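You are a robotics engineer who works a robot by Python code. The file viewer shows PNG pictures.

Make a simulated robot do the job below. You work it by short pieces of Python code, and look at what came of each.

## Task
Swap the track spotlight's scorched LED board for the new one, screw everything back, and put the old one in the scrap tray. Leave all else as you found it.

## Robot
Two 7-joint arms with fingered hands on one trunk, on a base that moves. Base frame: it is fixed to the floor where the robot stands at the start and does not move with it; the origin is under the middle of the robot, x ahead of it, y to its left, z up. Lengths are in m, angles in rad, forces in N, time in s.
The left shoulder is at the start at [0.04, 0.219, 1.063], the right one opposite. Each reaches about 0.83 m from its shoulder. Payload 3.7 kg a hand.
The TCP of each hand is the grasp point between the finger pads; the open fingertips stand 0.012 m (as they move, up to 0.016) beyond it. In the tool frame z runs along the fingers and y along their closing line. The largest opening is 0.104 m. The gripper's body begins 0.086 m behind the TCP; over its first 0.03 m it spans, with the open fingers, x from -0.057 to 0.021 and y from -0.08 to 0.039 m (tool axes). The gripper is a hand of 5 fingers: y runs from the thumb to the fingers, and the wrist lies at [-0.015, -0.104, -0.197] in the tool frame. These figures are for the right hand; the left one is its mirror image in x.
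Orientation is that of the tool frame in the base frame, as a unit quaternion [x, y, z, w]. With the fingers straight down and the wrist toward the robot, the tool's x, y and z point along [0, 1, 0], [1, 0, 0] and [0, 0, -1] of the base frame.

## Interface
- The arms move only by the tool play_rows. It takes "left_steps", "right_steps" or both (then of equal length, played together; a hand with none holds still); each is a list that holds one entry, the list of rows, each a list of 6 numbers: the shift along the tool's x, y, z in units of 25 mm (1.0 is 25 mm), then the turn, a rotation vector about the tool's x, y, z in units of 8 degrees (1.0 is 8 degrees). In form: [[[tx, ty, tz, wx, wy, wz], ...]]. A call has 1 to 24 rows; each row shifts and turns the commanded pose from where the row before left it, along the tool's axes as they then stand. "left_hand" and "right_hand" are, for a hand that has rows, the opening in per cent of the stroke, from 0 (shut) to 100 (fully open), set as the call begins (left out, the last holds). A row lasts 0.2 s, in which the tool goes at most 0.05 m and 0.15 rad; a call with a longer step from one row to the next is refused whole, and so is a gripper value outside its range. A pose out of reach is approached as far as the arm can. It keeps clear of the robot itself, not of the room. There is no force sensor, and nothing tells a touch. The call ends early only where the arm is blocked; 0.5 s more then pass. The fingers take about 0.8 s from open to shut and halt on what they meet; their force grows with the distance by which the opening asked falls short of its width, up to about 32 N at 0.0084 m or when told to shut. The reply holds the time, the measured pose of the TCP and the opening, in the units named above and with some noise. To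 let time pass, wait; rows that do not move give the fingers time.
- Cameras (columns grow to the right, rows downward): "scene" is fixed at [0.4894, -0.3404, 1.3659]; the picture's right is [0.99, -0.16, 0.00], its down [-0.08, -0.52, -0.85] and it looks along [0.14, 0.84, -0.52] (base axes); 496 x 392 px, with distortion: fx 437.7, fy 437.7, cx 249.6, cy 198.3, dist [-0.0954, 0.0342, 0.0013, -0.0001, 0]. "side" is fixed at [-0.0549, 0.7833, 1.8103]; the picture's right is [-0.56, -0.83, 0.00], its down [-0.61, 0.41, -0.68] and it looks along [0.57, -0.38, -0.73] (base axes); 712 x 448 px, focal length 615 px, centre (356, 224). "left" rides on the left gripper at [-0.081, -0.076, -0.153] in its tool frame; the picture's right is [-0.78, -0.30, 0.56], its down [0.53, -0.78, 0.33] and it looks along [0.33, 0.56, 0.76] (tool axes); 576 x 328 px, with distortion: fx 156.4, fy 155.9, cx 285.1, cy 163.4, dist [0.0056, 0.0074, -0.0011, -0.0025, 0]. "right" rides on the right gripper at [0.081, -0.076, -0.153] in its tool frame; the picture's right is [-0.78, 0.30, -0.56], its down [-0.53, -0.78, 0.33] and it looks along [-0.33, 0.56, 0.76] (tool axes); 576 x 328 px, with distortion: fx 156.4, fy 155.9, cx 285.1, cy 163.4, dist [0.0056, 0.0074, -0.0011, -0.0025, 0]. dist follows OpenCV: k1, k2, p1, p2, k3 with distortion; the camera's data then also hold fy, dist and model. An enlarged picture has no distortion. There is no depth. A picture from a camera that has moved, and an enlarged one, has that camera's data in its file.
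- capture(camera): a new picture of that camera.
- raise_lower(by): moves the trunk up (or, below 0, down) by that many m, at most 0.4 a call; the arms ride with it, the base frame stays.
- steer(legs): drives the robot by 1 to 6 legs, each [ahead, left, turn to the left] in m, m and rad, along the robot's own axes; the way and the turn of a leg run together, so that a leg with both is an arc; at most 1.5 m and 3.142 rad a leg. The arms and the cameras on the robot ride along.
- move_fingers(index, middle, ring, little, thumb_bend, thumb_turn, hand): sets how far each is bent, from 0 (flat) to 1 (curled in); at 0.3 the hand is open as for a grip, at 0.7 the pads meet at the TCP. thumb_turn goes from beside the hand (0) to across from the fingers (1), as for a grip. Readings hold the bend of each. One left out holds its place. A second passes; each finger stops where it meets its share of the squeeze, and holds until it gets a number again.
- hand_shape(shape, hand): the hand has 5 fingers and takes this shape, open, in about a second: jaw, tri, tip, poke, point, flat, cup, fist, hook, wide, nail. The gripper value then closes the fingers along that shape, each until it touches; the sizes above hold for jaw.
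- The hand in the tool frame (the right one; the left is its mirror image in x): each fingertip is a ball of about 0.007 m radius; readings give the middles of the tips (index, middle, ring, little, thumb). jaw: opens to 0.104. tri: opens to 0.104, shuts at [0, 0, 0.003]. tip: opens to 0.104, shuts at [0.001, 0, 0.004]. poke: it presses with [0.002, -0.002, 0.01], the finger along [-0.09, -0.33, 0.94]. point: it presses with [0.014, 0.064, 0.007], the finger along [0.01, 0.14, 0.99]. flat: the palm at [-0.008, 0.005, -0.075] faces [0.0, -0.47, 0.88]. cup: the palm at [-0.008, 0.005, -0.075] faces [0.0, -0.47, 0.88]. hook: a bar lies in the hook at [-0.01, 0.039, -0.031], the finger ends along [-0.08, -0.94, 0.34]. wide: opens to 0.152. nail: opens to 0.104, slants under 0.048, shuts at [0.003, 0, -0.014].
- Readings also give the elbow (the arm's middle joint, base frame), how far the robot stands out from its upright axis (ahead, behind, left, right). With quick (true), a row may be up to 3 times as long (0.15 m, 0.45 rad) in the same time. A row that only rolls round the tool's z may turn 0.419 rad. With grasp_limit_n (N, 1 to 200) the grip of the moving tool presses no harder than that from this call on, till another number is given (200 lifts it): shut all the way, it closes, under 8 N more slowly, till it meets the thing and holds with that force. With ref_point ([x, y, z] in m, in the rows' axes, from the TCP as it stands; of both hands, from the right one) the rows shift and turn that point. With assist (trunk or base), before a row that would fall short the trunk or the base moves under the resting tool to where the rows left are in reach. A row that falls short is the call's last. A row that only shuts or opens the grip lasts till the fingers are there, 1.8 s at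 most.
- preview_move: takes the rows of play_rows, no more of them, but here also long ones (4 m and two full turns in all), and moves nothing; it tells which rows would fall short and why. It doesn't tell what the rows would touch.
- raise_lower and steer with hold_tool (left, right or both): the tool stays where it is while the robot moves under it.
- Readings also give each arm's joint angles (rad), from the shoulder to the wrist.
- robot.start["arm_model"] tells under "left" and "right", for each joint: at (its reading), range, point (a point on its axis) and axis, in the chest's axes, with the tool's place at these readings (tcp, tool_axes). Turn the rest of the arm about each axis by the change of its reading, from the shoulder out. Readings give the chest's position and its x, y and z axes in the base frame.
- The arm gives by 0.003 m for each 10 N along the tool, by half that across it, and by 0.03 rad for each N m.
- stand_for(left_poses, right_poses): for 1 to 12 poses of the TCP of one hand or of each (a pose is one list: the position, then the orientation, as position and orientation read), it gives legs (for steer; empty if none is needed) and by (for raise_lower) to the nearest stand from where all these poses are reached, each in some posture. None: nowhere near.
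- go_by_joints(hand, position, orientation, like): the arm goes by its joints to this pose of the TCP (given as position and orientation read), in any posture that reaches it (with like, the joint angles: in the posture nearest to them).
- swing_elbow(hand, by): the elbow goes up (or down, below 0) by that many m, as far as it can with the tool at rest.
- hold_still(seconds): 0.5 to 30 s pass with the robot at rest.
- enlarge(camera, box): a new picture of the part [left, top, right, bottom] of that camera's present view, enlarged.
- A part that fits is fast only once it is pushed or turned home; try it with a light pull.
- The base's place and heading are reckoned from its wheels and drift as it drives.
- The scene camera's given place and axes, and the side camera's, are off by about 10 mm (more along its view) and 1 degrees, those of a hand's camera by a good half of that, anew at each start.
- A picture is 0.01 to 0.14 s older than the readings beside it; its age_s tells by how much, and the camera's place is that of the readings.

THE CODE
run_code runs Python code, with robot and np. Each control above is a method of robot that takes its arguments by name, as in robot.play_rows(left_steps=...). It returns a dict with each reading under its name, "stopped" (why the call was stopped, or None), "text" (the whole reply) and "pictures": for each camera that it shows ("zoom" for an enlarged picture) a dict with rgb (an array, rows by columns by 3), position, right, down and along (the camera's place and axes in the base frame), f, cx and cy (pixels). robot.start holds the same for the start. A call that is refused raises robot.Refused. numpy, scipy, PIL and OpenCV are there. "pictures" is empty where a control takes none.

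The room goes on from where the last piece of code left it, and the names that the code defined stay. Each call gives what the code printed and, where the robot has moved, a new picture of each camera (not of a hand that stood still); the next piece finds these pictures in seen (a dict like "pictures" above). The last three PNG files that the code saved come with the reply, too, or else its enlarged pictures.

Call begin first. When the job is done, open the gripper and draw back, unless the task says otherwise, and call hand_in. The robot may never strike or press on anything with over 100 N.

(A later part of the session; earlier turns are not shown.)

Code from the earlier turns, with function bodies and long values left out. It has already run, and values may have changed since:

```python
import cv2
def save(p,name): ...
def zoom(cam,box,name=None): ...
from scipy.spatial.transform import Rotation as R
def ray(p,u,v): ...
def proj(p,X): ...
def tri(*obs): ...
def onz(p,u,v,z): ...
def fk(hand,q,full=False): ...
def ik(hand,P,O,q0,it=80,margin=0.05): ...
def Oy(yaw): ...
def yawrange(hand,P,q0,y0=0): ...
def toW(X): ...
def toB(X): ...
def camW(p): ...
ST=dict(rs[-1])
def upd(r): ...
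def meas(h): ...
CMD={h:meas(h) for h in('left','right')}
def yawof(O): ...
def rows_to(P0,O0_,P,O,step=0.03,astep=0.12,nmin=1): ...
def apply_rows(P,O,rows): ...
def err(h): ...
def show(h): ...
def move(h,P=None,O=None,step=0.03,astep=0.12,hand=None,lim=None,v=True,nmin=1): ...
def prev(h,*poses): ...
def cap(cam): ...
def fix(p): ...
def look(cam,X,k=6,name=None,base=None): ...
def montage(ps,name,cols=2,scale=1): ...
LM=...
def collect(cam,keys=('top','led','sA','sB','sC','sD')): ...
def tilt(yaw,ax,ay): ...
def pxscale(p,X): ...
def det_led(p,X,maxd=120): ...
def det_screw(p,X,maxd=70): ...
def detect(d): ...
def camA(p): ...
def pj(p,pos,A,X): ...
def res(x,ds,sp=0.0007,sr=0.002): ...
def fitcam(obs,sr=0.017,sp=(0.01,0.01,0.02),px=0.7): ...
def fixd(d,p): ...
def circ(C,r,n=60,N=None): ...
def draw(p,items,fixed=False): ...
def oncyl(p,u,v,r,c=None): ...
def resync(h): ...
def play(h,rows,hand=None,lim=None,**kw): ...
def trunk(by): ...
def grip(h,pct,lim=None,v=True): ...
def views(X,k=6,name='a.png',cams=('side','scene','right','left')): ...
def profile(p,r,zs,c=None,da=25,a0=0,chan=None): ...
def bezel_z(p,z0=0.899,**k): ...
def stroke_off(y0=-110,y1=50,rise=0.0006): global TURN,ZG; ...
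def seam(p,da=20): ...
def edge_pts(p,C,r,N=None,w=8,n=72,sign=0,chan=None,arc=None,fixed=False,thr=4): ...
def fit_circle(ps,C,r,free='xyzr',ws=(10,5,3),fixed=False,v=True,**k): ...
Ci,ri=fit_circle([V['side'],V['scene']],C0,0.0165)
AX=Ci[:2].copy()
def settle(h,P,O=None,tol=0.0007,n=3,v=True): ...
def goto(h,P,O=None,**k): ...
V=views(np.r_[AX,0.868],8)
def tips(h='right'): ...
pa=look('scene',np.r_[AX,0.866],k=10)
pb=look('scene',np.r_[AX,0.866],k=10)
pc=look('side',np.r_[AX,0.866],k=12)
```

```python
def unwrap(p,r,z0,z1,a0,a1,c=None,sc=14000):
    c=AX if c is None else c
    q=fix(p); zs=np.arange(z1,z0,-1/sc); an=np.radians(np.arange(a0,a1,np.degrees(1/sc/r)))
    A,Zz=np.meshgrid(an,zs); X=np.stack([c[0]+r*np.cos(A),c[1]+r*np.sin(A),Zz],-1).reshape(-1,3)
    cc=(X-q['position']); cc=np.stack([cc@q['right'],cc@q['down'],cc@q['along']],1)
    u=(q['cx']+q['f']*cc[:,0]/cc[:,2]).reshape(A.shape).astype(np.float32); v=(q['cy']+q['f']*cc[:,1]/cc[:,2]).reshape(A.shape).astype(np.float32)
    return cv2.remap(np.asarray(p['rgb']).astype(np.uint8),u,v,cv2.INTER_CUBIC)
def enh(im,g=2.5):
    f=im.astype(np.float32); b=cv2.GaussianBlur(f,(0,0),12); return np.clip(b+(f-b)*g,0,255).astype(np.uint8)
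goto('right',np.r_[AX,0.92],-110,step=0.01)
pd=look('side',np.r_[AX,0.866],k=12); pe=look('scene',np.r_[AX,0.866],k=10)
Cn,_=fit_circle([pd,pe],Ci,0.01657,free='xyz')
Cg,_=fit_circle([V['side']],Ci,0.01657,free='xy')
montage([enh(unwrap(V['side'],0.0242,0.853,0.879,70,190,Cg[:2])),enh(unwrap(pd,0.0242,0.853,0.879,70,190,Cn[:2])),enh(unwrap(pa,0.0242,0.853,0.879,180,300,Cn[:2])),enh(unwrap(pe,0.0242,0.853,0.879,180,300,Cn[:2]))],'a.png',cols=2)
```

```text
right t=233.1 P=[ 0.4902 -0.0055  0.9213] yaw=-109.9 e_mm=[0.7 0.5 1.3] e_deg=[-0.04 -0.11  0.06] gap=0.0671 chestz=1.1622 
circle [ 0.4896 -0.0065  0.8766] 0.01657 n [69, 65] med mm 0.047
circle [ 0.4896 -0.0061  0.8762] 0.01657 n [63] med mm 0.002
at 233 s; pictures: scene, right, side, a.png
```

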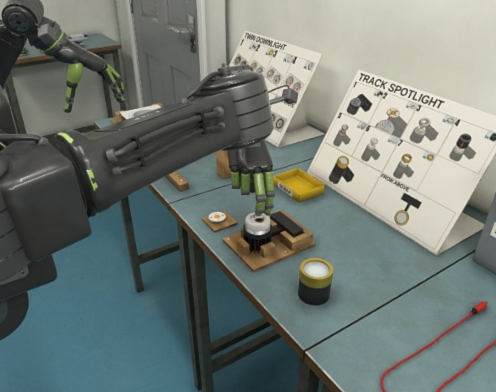

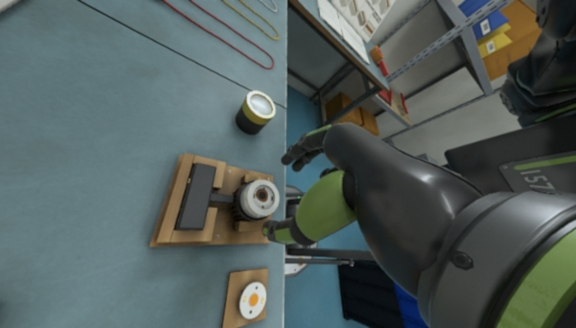

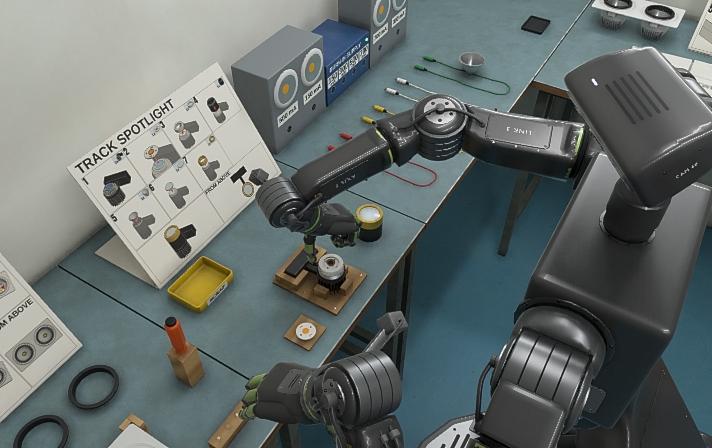

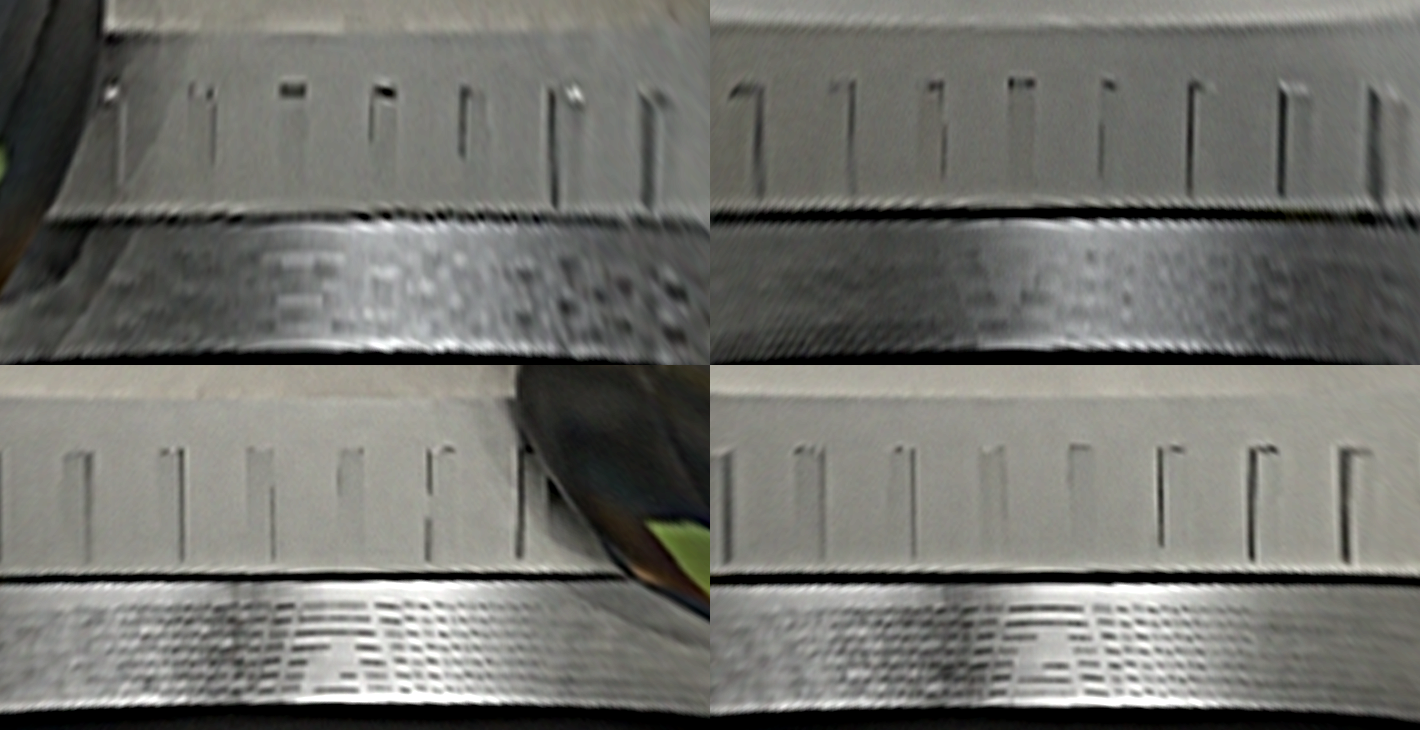

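```python
AX=Cn[:2].copy(); RZ=Cn[2]; RT=140
def ringpos(v=True,z=None):
    pd=look('side',np.r_[AX,0.868],k=12); pe=look('scene',np.r_[AX,0.868],k=10)
    C,_=fit_circle([pd,pe],np.r_[AX,RZ if z is None else z],0.01657,free='xyz',v=v,ws=(8,4,3)); return C,pd,pe
def ring_stroke(y0,y1,lim=12,dz=-0.0027,op=62,mid=True):
    global RZ,RT
    z=RZ+dz; rise=(y1-y0)/360*0.001
    goto('right',np.r_[AX,z],y0,step=0.01,astep=0.15)
    grip('right',0,lim=lim,v=False)
    if mid:
        move('right',np.r_[AX,z+rise/2],(y0+y1)/2,astep=0.125)
        if err('right')[0][2]>3: print('climbing'); grip('right',op,v=False); RT+=(y1-y0)/2; return
    move('right',np.r_[AX,z+rise],y1,astep=0.125); print('    ',tips())
    grip('right',op,v=False); RT+=y1-y0; RZ+=rise
ring_stroke(-110,50)
goto('right',np.r_[AX,0.91],-100,step=0.01,astep=0.15)
C,pd,pe=ringpos(); montage([pd,pe],'a.png')
```

```text
right t=235.0 P=[ 0.489  -0.0065  0.8741] yaw=-109.9 e_mm=[-0.6 -0.   0.2] e_deg=[-0.04 -0.11  0.06] gap=0.0671 chestz=1.1609 
right t=240.1 P=[ 0.4897 -0.0087  0.8731] yaw=-29.9 e_mm=[ 0.2 -2.2 -1. ] e_deg=[-0.22 -0.43  0.08] gap=0.0401 chestz=1.1642 
right t=243.1 P=[ 0.4899 -0.0073  0.8751] yaw=50.2 e_mm=[ 0.3 -0.8  0.8] e_deg=[ 0.04 -0.57  0.2 ] gap=0.0402 chestz=1.1631 
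     [[0.0092, 0.0289, 0.0044], [-0.0089, 0.027, 0.0039], [0.0001, -0.0287, 0.0035]]
right t=250.2 P=[ 0.4879 -0.0074  0.9103] yaw=-100.0 e_mm=[-1.6 -0.8  0.3] e_deg=[ 0.07 -0.14 -0.05] gap=0.0663 chestz=1.1632 
circle [ 0.4895 -0.0063  0.877 ] 0.01657 n [72, 61] med mm 0.051
at 250 s; pictures: scene, right, side, a.png
```

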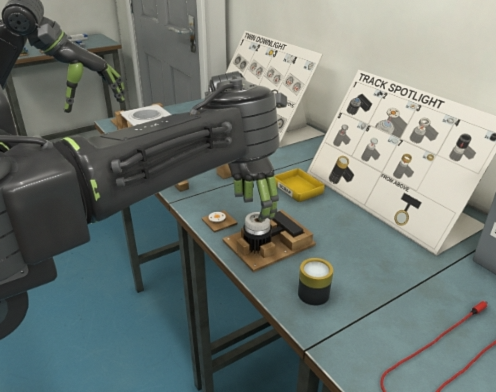

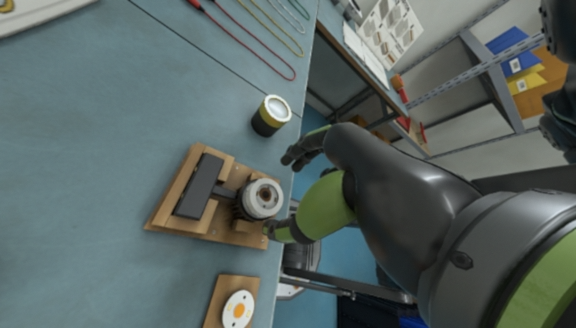

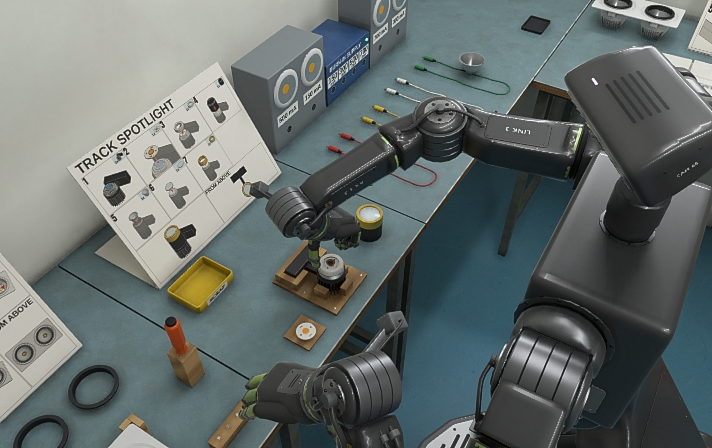

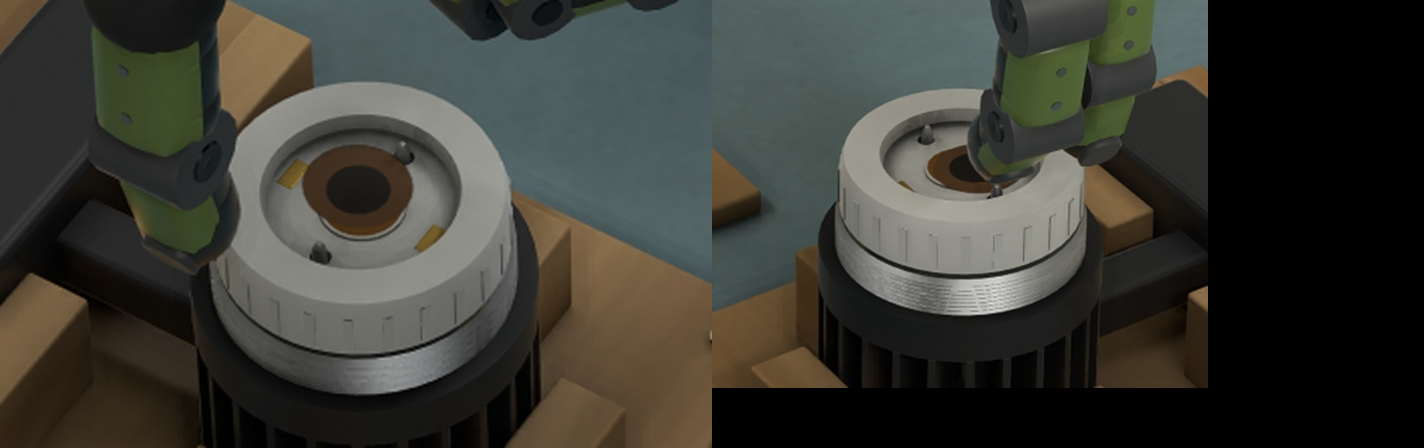

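```python
for j in range(3):
    for i in range(2 if j<2 else 1): ring_stroke(-110,50)
    goto('right',np.r_[AX,0.91],-100,step=0.01,astep=0.15)
    C,pd,pe=ringpos(); print('turned',RT,'expected',RZ,'seen',C[2])
    if C[2]<RZ-0.0003: RZ=C[2]; break
    RZ=C[2]
montage([pd,pe],'a.png')
```

```text
right t=253.4 P=[ 0.4897 -0.008   0.8737] yaw=-110.1 e_mm=[ 0.2 -1.5 -0.6] e_deg=[-0.21  0.09 -0.05] gap=0.0663 chestz=1.1632 
right t=258.0 P=[ 0.4904 -0.0073  0.8735] yaw=-29.8 e_mm=[ 0.8 -0.8 -1. ] e_deg=[-0.36  0.01  0.24] gap=0.0396 chestz=1.1668 
right t=260.8 P=[ 0.4907 -0.0058  0.8745] yaw=50.2 e_mm=[ 1.1  0.7 -0.2] e_deg=[ 0.04 -0.16  0.2 ] gap=0.0392 chestz=1.164 
     [[0.0089, 0.0274, 0.0041], [-0.0098, 0.0266, 0.0044], [-0.001, -0.0308, 0.0031]]
right t=268.0 P=[ 0.4885 -0.0073  0.8735] yaw=-109.6 e_mm=[-1.  -0.8 -1.2] e_deg=[-0.11  0.04  0.41] gap=0.0659 chestz=1.1633 
right t=272.7 P=[ 0.4901 -0.0086  0.873 ] yaw=-29.8 e_mm=[ 0.6 -2.1 -2. ] e_deg=[-0.22 -0.07  0.24] gap=0.0399 chestz=1.1575 
right t=275.4 P=[ 0.4904 -0.0064  0.8744] yaw=50.7 e_mm=[ 0.8  0.1 -0.8] e_deg=[-0.15 -0.45  0.66] gap=0.0405 chestz=1.1569 
     [[0.0089, 0.0285, 0.0031], [-0.0093, 0.0265, 0.0036], [-0.0006, -0.0291, 0.0031]]
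right t=281.0 P=[ 0.4897 -0.0071  0.9103] yaw=-100.2 e_mm=[ 0.2 -0.6  0.3] e_deg=[ 0.03  0.11 -0.16] gap=0.0651 chestz=1.1606 
circle [ 0.4895 -0.0062  0.8779] 0.01657 n [72, 61] med mm 0.049
turned 620 expected 0.8778860023477673 seen 0.8779073050399625
right t=283.3 P=[ 0.4891 -0.007   0.8754] yaw=-109.9 e_mm=[-0.5 -0.5  0.2] e_deg=[-0.19 -0.17  0.06] gap=0.0651 chestz=1.1605 
right t=288.1 P=[ 0.4919 -0.0089  0.8759] yaw=-29.9 e_mm=[ 2.3 -2.4  0.5] e_deg=[ 0.18 -0.18  0.08] gap=0.0403 chestz=1.1546 
right t=291.0 P=[ 0.4922 -0.0076  0.8776] yaw=50.0 e_mm=[ 2.7 -1.1  1.9] e_deg=[ 0.52 -0.47 -0.04] gap=0.0405 chestz=1.1562 
     [[0.0087, 0.0266, 0.0045], [-0.0101, 0.0265, 0.0038], [-0.0011, -0.0303, 0.0031]]
right t=298.8 P=[ 0.4888 -0.0055  0.8749] yaw=-109.9 e_mm=[-0.8  1.  -0.8] e_deg=[-0.36  0.03  0.06] gap=0.065 chestz=1.1592 
right t=303.0 P=[ 0.4905 -0.0077  0.8751] yaw=-29.8 e_mm=[ 1.  -1.2 -0.8] e_deg=[-0.29  0.15  0.24] gap=0.0403 chestz=1.1576 
right t=305.9 P=[ 0.4912 -0.0077  0.8749] yaw=50.5 e_mm=[ 1.7 -1.2 -1.2] e_deg=[-0.25 -0.39  0.54] gap=0.0402 chestz=1.1576 
     [[0.0089, 0.0279, 0.0035], [-0.0109, 0.028, 0.0041], [0.0004, -0.0288, 0.0023]]
right t=313.1 P=[ 0.4888 -0.0059  0.91  ] yaw=-99.8 e_mm=[-0.7  0.6 -0. ] e_deg=[-0.18  0.18  0.19] gap=0.0668 chestz=1.158 
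circle [ 0.4895 -0.0061  0.8788] 0.01657 n [72, 61] med mm 0.049
turned 940 expected 0.8787961939288514 seen 0.8787962730117149
right t=315.9 P=[ 0.4883 -0.0072  0.8769] yaw=-110.1 e_mm=[-1.3 -0.7  0.8] e_deg=[ 0.41  0.08 -0.05] gap=0.0668 chestz=1.158 
right t=320.2 P=[ 0.4889 -0.0093  0.878 ] yaw=-29.9 e_mm=[-0.7 -2.8  1.7] e_deg=[-0.36  0.01  0.08] gap=0.0413 chestz=1.1625 
right t=322.9 P=[ 0.4921 -0.0082  0.8773] yaw=50.3 e_mm=[ 2.5 -1.7  0.8] e_deg=[-0.09 -0.35  0.31] gap=0.0403 chestz=1.1617 
     [[0.0078, 0.0273, 0.0038], [-0.0089, 0.0269, 0.0042], [-0.0011, -0.0292, 0.0033]]
right t=330.4 P=[ 0.4887 -0.0079  0.9115] yaw=-100.0 e_mm=[-0.9 -1.4  1.5] e_deg=[ 0.11 -0.03 -0.03] gap=0.0656 chestz=1.1582 
circle [ 0.4892 -0.0065  0.8791] 0.01657 n [72, 61] med mm 0.05
turned 1100 expected 0.8792407174561594 seen 0.8791471357214602
at 330 s; pictures: scene, side, a.png
```

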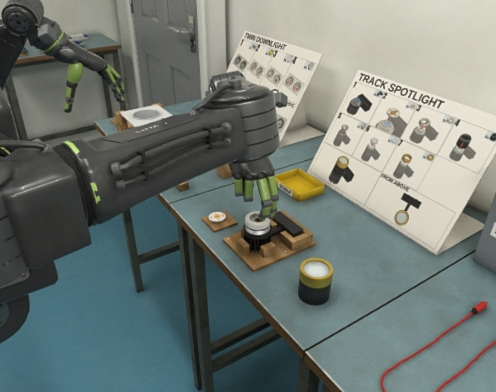

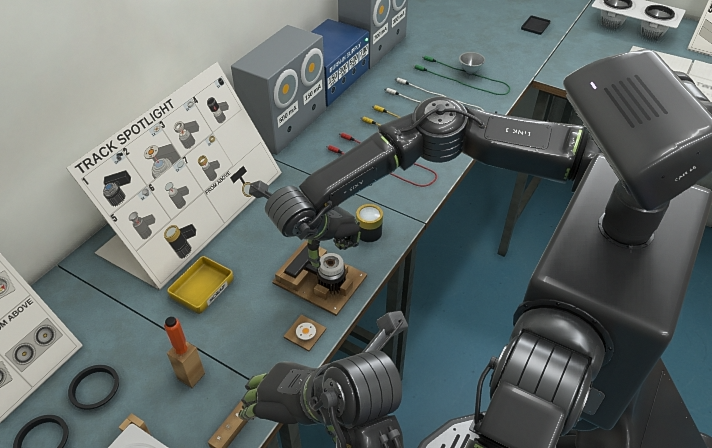

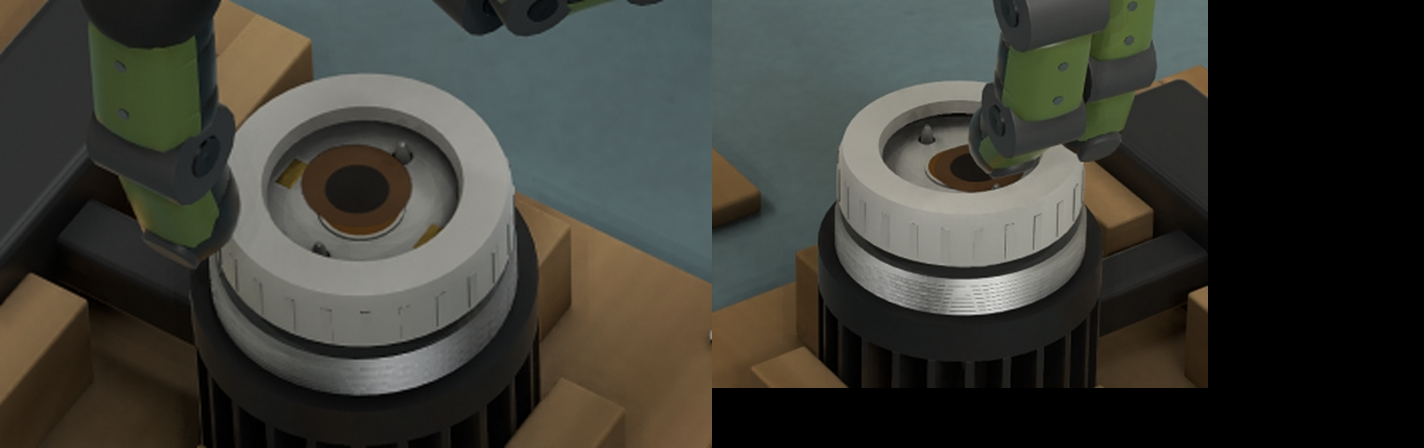

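```python
RZ=C[2]
goto('right',np.r_[AX,RZ-0.003],-120,step=0.01,astep=0.15)
grip('right',0,lim=10)
move('right',None,-75,astep=0.1); PR_grip=meas('right')
move('right',CMD['right'][0]+[0,0,0.004],step=0.001)
V=views(np.r_[AX,0.868],9)
```

```text
right t=333.6 P=[ 0.4894 -0.0083  0.8766] yaw=-119.7 e_mm=[-0.2 -1.8  0.5] e_deg=[-0.2   0.36  0.32] gap=0.0656 chestz=1.1535 
right t=335.1 P=[ 0.4897 -0.0082  0.8767] yaw=-119.8 e_mm=[ 0.1 -1.7  0.6] e_deg=[-0.1   0.31  0.2 ] gap=0.0423 chestz=1.1535 
   tips [[0.0084, 0.0256, 0.0035], [-0.0096, 0.0252, 0.0044], [-0.0002, -0.0315, 0.0032]] [0.55, 0.56, 0.96, 0.98, 0.54, 1.0]
right t=337.2 P=[ 0.4898 -0.0083  0.8763] yaw=-74.4 e_mm=[ 0.2 -1.8  0.2] e_deg=[-0.45  0.15  0.62] gap=0.0403 chestz=1.1605 
right t=338.3 P=[ 0.4899 -0.0076  0.882 ] yaw=-74.5 e_mm=[ 0.4 -1.1  1.9] e_deg=[-0.43  0.38  0.51] gap=0.0401 chestz=1.1595
at 338 s; pictures: scene, right, side, a.png
```

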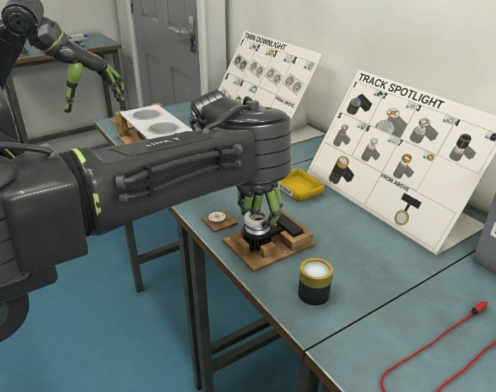

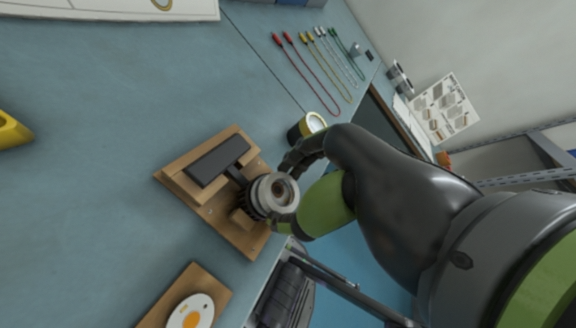

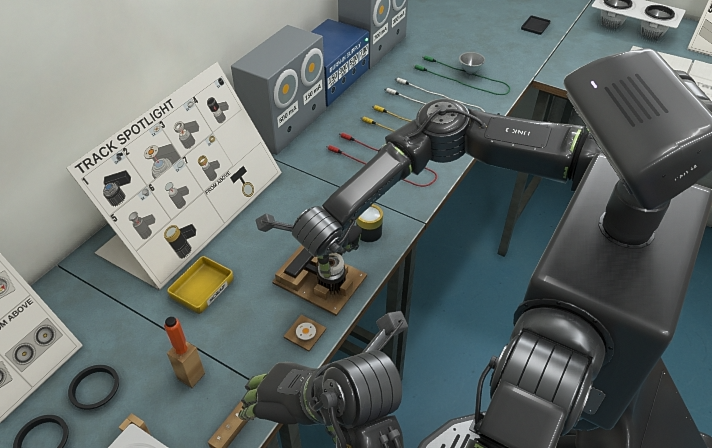

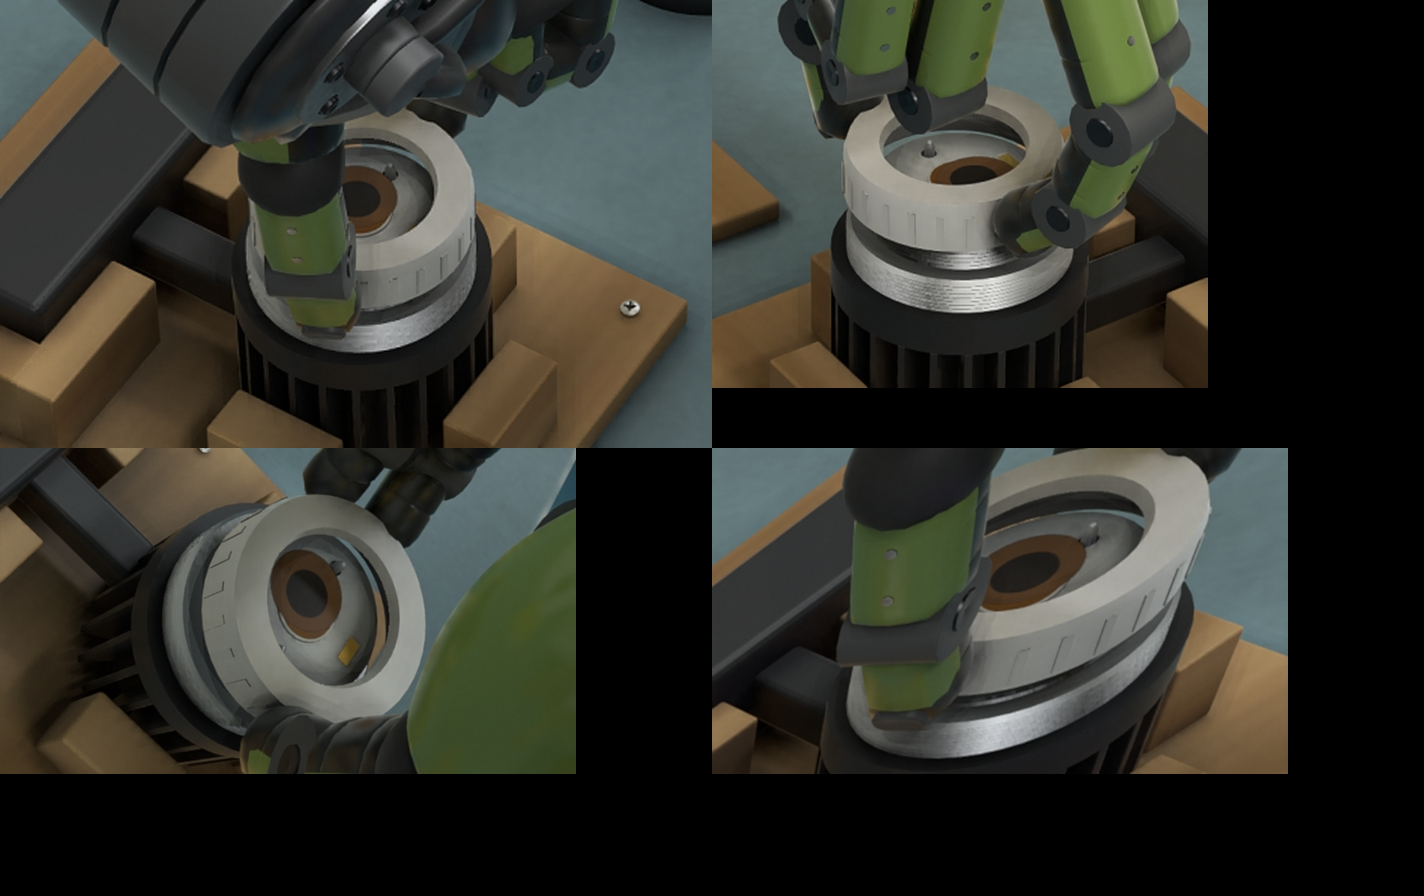

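```python
move('right',CMD['right'][0]+[0,0,0.012],step=0.002)
move('right',CMD['right'][0]+[0,0,0.025],step=0.008)
RP=np.array([0.61,-0.14])
resync('right')
move('right',np.r_[RP,0.917],-45,step=0.015,astep=0.08)
goto('right',np.r_[RP,0.83],-45,step=0.012)
goto('right',np.r_[RP,0.817],-45,step=0.003)
V=views(np.r_[RP,0.812],9,cams=('side','scene','right'))
```

```text
right t=339.9 P=[ 0.4897 -0.0082  0.8931] yaw=-74.6 e_mm=[ 0.1 -1.7  1. ] e_deg=[-0.32  0.26  0.41] gap=0.0398 chestz=1.1595 
right t=341.0 P=[ 0.4902 -0.0081  0.918 ] yaw=-74.5 e_mm=[ 0.6 -1.5  0.9] e_deg=[-0.33  0.14  0.51] gap=0.0398 chestz=1.1596 
right t=344.1 P=[ 0.6102 -0.1415  0.9189] yaw=-45.2 e_mm=[ 0.2 -1.5  1.9] e_deg=[ 0.13 -0.09 -0.18] gap=0.0398 chestz=1.1556 
right t=348.1 P=[ 0.6101 -0.1409  0.8309] yaw=-45.2 e_mm=[ 0.1 -0.9  0.9] e_deg=[-0.32 -0.17 -0.18] gap=0.0398 chestz=1.1634 
right t=351.1 P=[ 0.6108 -0.1387  0.8166] yaw=-45.2 e_mm=[ 0.8  1.3 -0.4] e_deg=[-0.07 -0.25 -0.18] gap=0.0398 chestz=1.1634
at 351 s; pictures: scene, right, side, a.png
```

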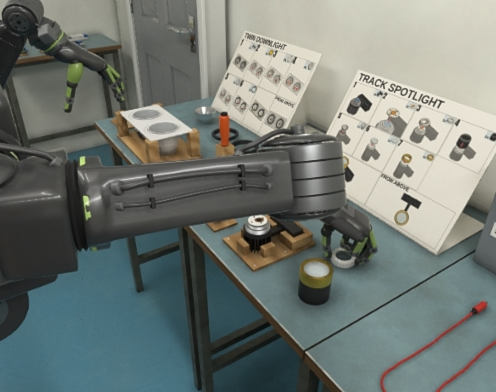

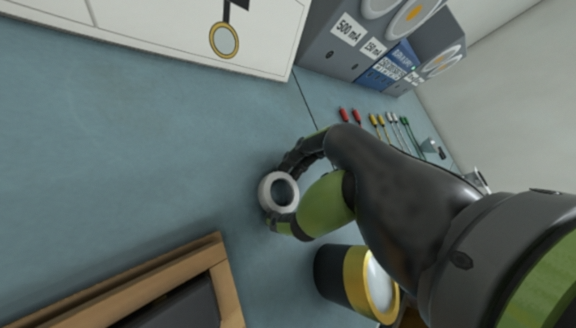

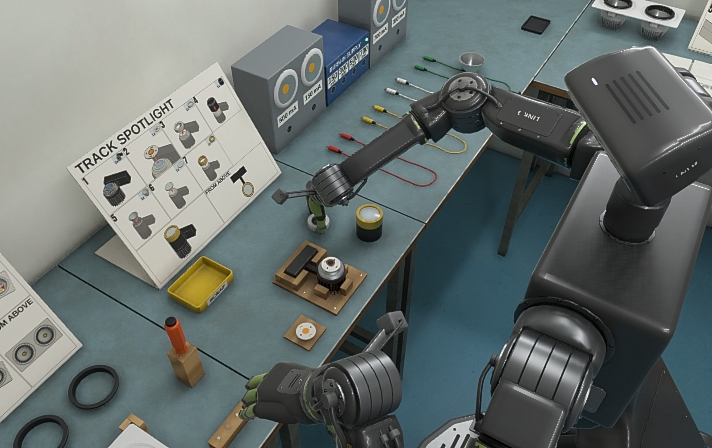

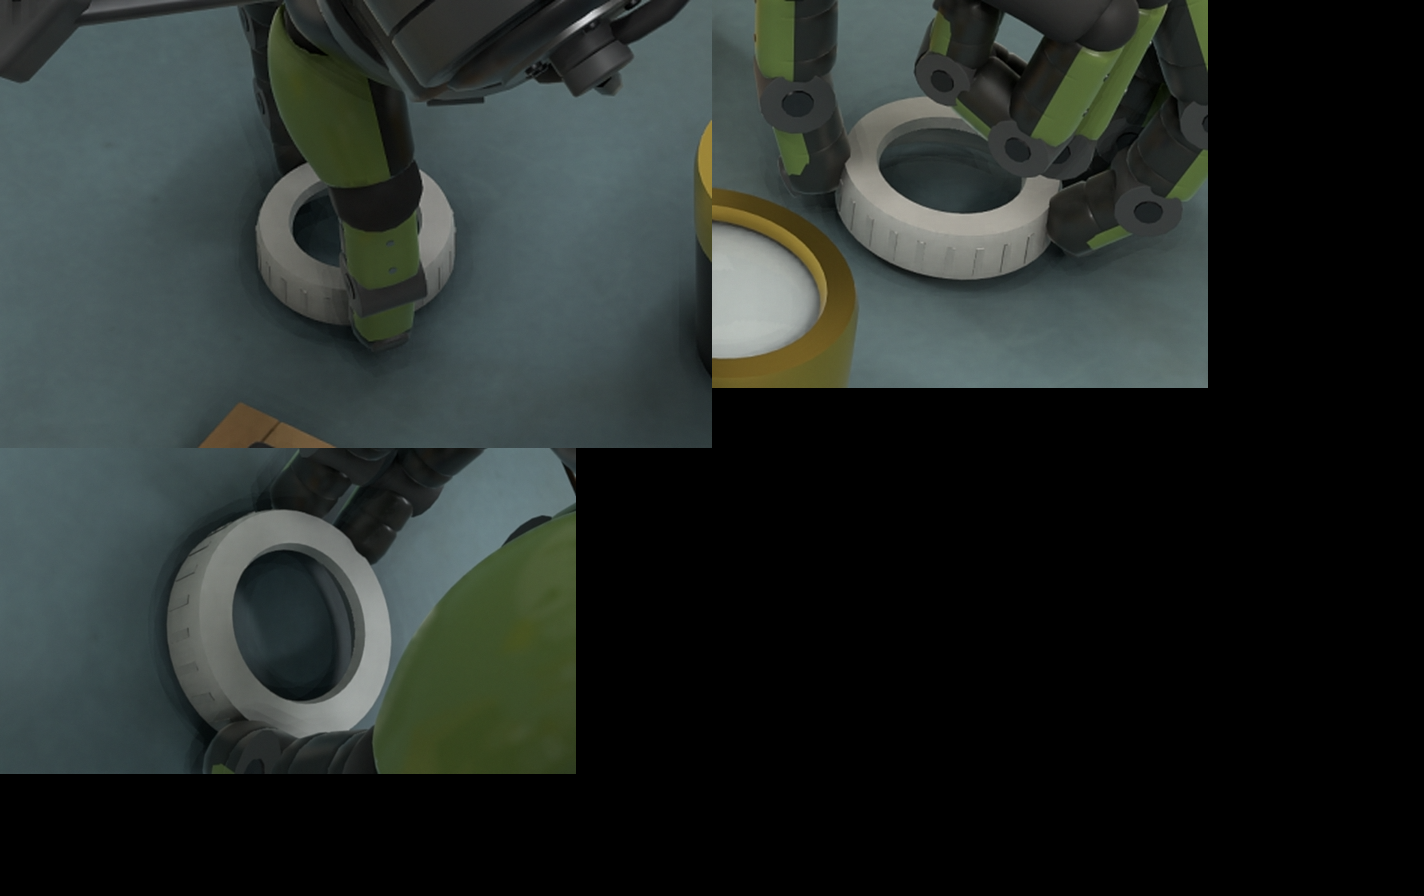

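```python
move('right',np.r_[RP,0.8135],step=0.001)
grip('right',50,lim=5); grip('right',64)
move('right',np.r_[RP,0.92],step=0.012)
goto('right',np.r_[AX,0.93],-90)
V=views(np.r_[AX,0.868],12)
Vr=views(np.r_[RP,0.812],9,name='b.png',cams=('side','scene'))
```

```text
right t=352.2 P=[ 0.611  -0.1394  0.8126] yaw=-45.2 e_mm=[ 1.   0.6 -0.9] e_deg=[-0.49  0.15 -0.18] gap=0.0398 chestz=1.1634 
right t=353.5 P=[ 0.6111 -0.1394  0.8128] yaw=-45.2 e_mm=[ 1.1  0.6 -0.7] e_deg=[-0.47  0.03 -0.18] gap=0.052 chestz=1.1634 
   tips [[0.0091, 0.033, 0.0038], [-0.0082, 0.033, 0.0037], [-0.0003, -0.0339, 0.0032]] [0.5, 0.5, 0.97, 0.99, 0.5, 1.0]
right t=354.1 P=[ 0.6111 -0.1394  0.8127] yaw=-45.2 e_mm=[ 1.1  0.6 -0.8] e_deg=[-0.47  0.03 -0.18] gap=0.0655 chestz=1.1634 
   tips [[0.0091, 0.0401, 0.0042], [-0.0083, 0.0392, 0.0035], [-0.0001, -0.0409, 0.0032]] [0.45, 0.45, 0.95, 0.96, 0.45, 0.99]
right t=356.2 P=[ 0.611  -0.1375  0.9207] yaw=-45.2 e_mm=[1.  2.5 0.7] e_deg=[-0.47  0.03 -0.18] gap=0.0661 chestz=1.1634 
right t=359.9 P=[ 0.4903 -0.007   0.9296] yaw=-90.2 e_mm=[ 0.7 -0.5 -0.4] e_deg=[ 0.17 -0.27 -0.16] gap=0.0661 chestz=1.1569
at 360 s; pictures: scene, right, side, a.png, b.png
```

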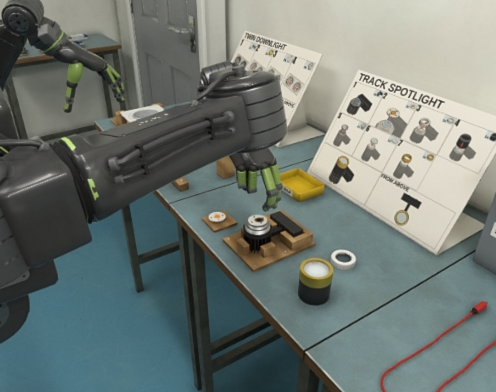

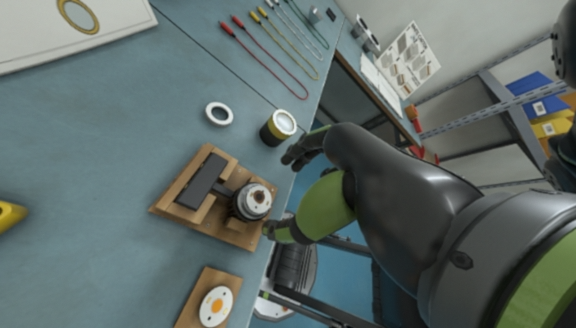

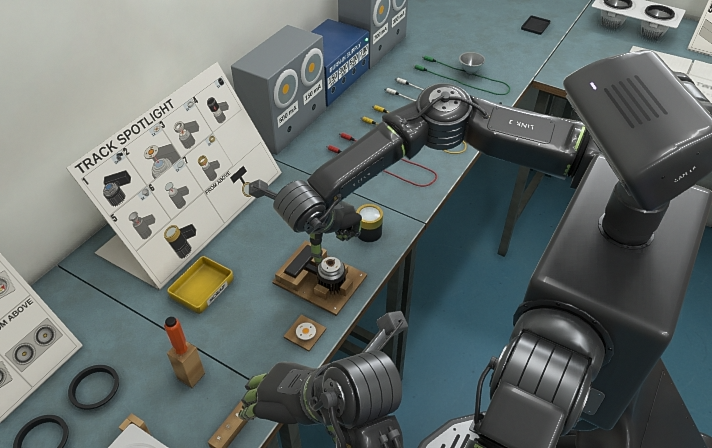

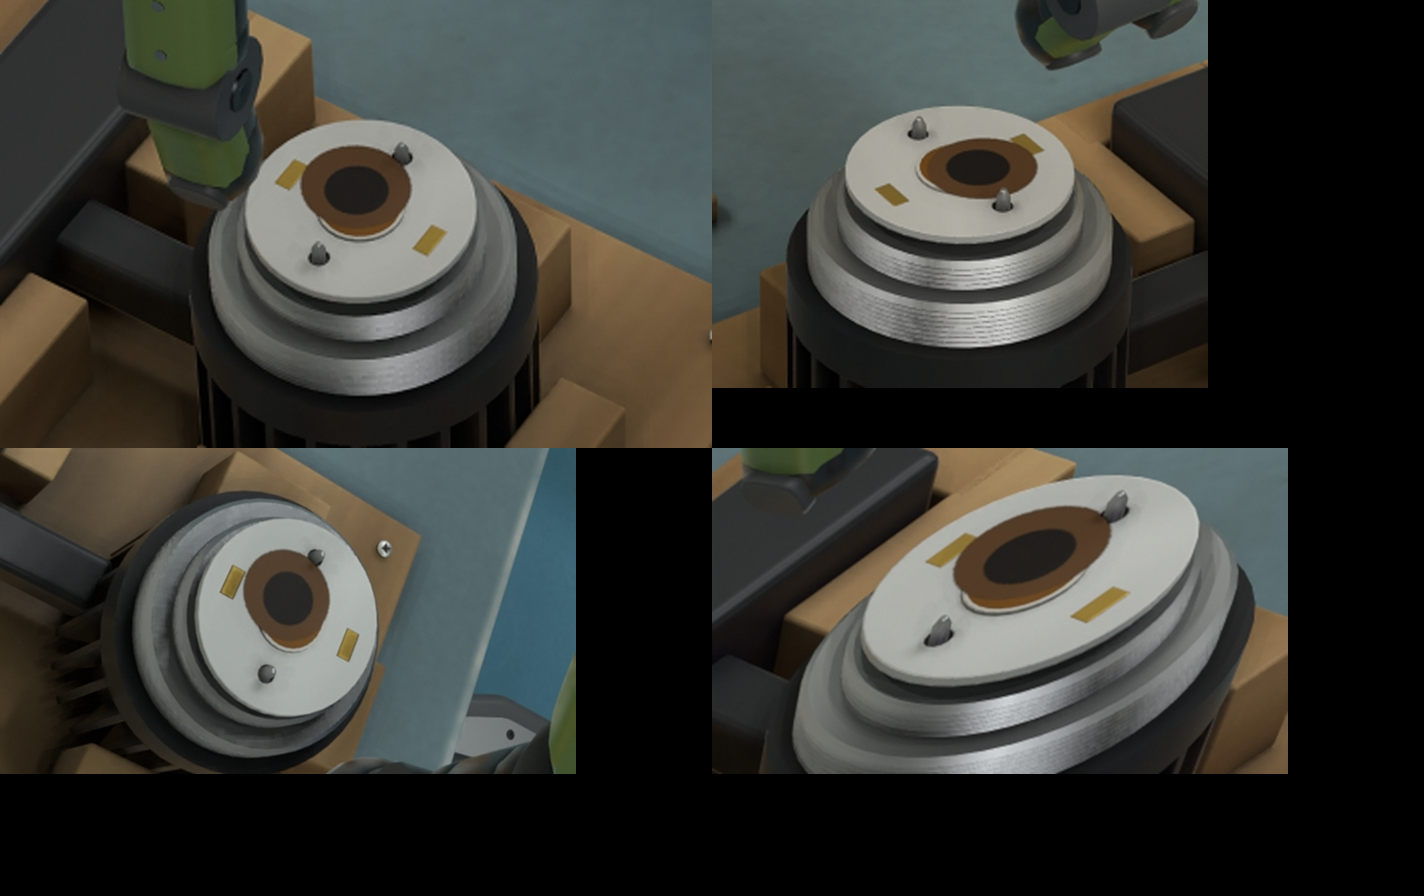

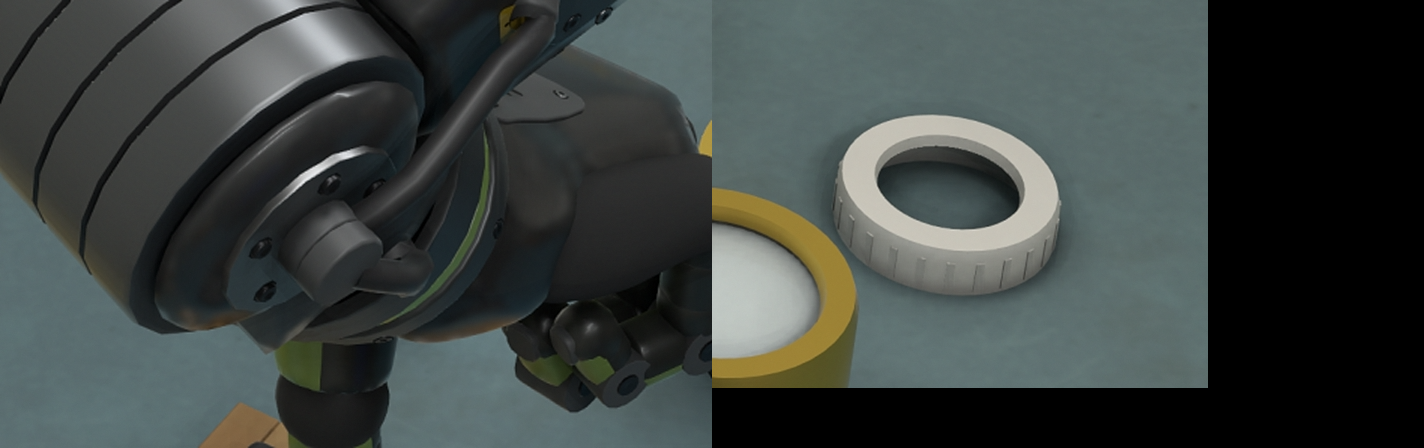

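```python
VO=V
Cb,rb=fit_circle([V['side'],V['scene']],np.r_[AX,0.873],0.0188,ws=(6,3,2))
print('pin L',tri((fix(V['side']),319,242),(fix(V['scene']),919-712,117)))
print('pin R',tri((fix(V['side']),402,143),(fix(V['scene']),1003-712,189)))
for v in(238,244,256,263,290,305): print(v,oncyl(V['scene'],248,v,0.0188 if v<250 else (0.02 if v<300 else 0.025),Cb[:2]))
VN=views(LM['led'],16,name='b.png',cams=('side','scene'))
Cn,rn=fit_circle([VN['side'],VN['scene']],LM['led']-[0,0,0.0008],0.0188,ws=(10,4,2))
ims=[cv2.resize(np.asarray(V['scene']['rgb'])[90:330,100:400].astype(np.uint8),None,fx=2.4,fy=2.4,interpolation=cv2.INTER_CUBIC),cv2.resize(np.asarray(V['side']['rgb'])[110:350,210:510].astype(np.uint8),None,fx=2.4,fy=2.4,interpolation=cv2.INTER_CUBIC)]
montage(ims,'a.png')
```

```text
circle [ 0.4894 -0.006   0.8732] 0.01903 n [72, 72] med mm 0.077
pin L (array([0.4894, 0.0062, 0.8769]), [5.057878057856347e-05, 5.0578780578593464e-05])
pin R (array([ 0.4892, -0.0187,  0.8767]), [6.552873875520904e-05, 6.552873875513374e-05])
238 [ 0.4788 -0.0215  0.8726]
244 [ 0.4788 -0.0215  0.8714]
256 [ 0.4782 -0.0225  0.8699]
263 [ 0.4782 -0.0226  0.8685]
290 [ 0.4782 -0.0226  0.8631]
305 [ 0.4754 -0.0267  0.8637]
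circle [0.4667 0.1211 0.8186] 0.01902 n [72, 72] med mm 0.068
at 360 s; pictures: b.png, a.png
```

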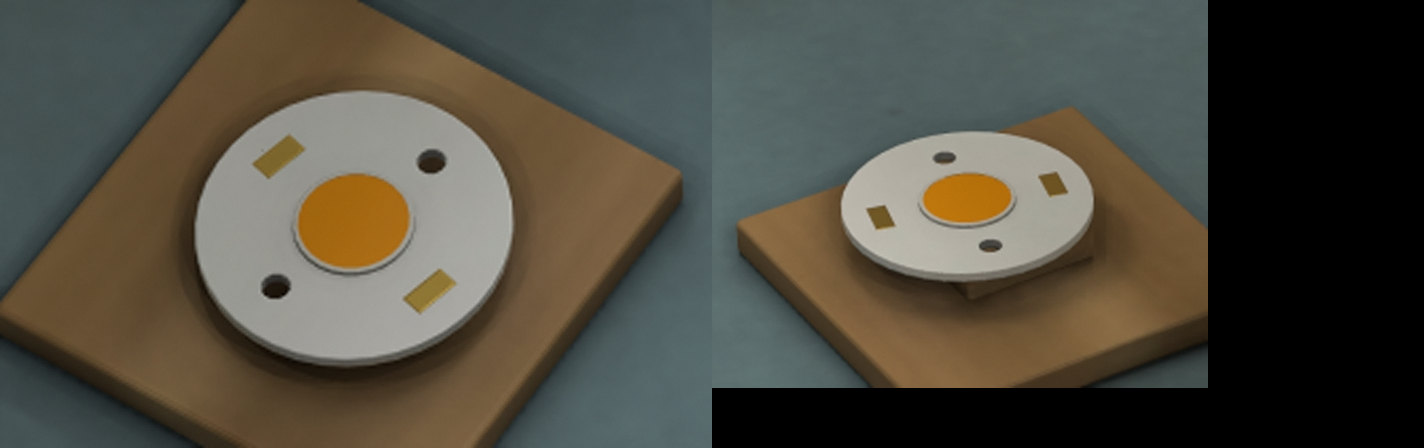

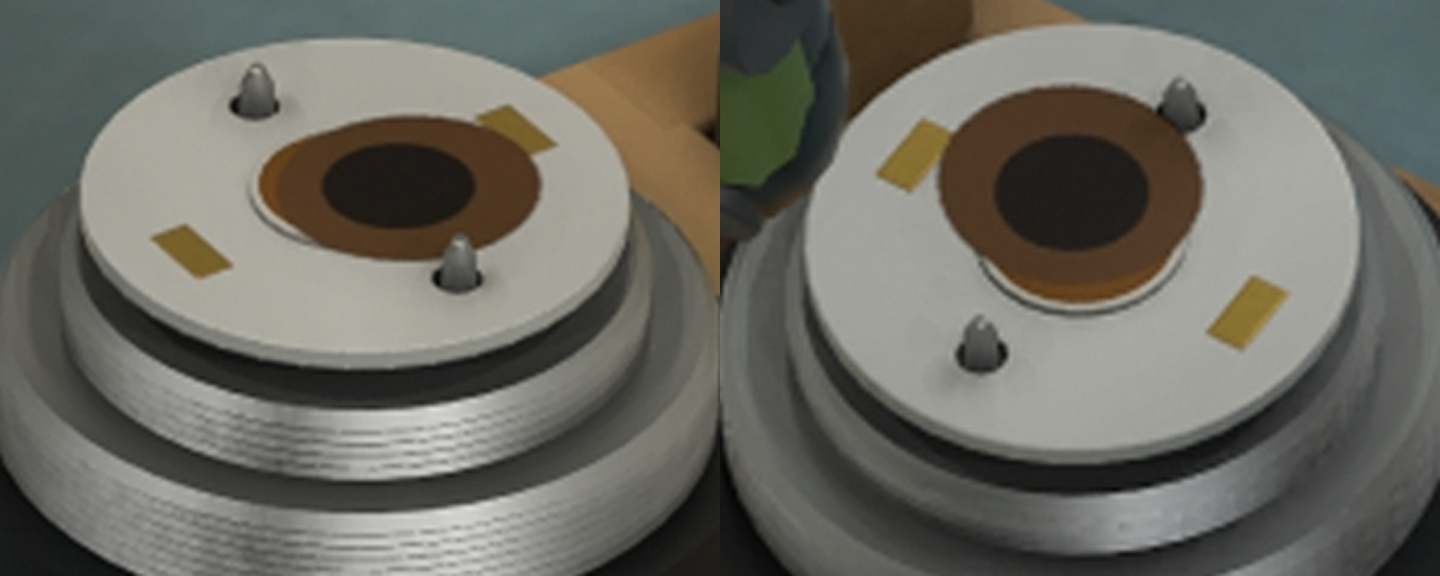

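```python
AX=Cb[:2].copy()
goto('right',[0.55,-0.23,1.0],-45)
upd(robot.hand_shape(shape='tri',hand='left'))
resync('left')
prev('left',([0.40,0.2,1.0],0),(np.r_[AX,0.95],0),(np.r_[AX,0.878],0))
prev('left',([0.40,0.2,1.0],0),(np.r_[AX,0.95],-30),(np.r_[AX,0.878],-30))
move('left',[0.40,0.2,1.0],0,hand=52)
goto('left',np.r_[AX,0.93],0)
print(ST['left_fingertips'],ST['left_joint angles'])
V=views(np.r_[AX,0.89],6)
```

```text
right t=364.0 P=[ 0.5501 -0.2304  0.9996] yaw=-45.2 e_mm=[ 0.1 -0.4 -0.4] e_deg=[-0.19 -0.27 -0.18] gap=0.0661 chestz=1.1578 
4 left hand would fall short: row 1 (row 1: joint 4 at its end (1 is at the shoulder); short by 0.178 m and 0.0 rad; another posture of the arm reaches the last pose; with assist the robot looks for a place from which the rows are in reach)
left fingertips at the last pose, as now bent (base frame): [[0.673, 0.399, 0.873], [0.667, 0.415, 0.872], [0.6, 0.401, 0.927], [0.593, 0.41, 0.932], [0.564, 0.356, 0.874]]
4 left hand would fall short: row 1 (row 1: joint 4 at its end (1 is at the shoulder); short by 0.178 m and 0.0 rad; another posture of the arm reaches the last pose; with assist the robot looks for a place from which the rows are in reach)
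left fingertips at the last pose, as now bent (base frame): [[0.674, 0.368, 0.873], [0.677, 0.385, 0.872], [0.612, 0.407, 0.927], [0.61, 0.418, 0.932], [0.558, 0.386, 0.874]]
NOTE None ['left hand out of reach, approached as far as the arm can: row 1 (row 1: joint 4 at its end (1 is at the shoulder); short by 0.019 m and 0.0 rad)']
resync (array([-95.6912, 146.2804,  42.2   ]), array([-0.308 ,  0.4833, -0.231 ]))
left t=365.6 P=[0.3043 0.3463 1.0422] yaw=-0.2 e_mm=[0. 0. 0.] e_deg=[0. 0. 0.] gap=0.0634 chestz=1.1578 
NOTE None ['left hand out of reach, approached as far as the arm can: row 1 (row 1: joint 4 at its end (1 is at the shoulder); short by 0.021 m and 0.0 rad)']
resync (array([-177.7868,  344.8955,  110.7   ]), array([-0.3696,  0.58  , -0.231 ]))
NOTE None ['left hand out of reach, approached as far as the arm can: row 1 (row 1: joint 4 at its end (1 is at the shoulder); short by 0.019 m and 0.0 rad)']
resync (array([-173.6501,  337.6728,  108.3   ]), array([-0.2729,  0.6414, -0.0727]))
NOTE None ['left hand out of reach, approached as far as the arm can: row 1 (row 1: joint 4 at its end (1 is at the shoulder); short by 0.02 m and 0.0 rad)']
resync (array([-169.7359,  328.7886,  106.8   ]), array([-0.7121,  0.9043, -0.5821]))
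NOTE None ['left hand out of reach, approached as far as the arm can: row 1 (row 1: joint 4 at its end (1 is at the shoulder); short by 0.01 m and 0.0 rad)']
resync (array([-158.5391,  315.4083,  102.2   ]), array([-0.8359,  1.0983, -0.6442]))
left t=368.2 P=[0.3308 0.3094 1.0322] yaw=-0.7 e_mm=[-158.5  315.4  102.2] e_deg=[-0.84  1.1  -0.64] gap=0.0523 chestz=1.1592 
[[-0.0079, 0.0342, 0.0034], [0.0087, 0.0335, 0.0036], [0.0248, -0.0069, -0.0554], [0.0359, -0.0073, -0.0617], [-0.0006, -0.0338, 0.0029]] [-0.047, 1.37, 0.508, 2.513, 1.347, -1.583, 0.827]
at 368 s; pictures: scene, right, left, side, a.png
```

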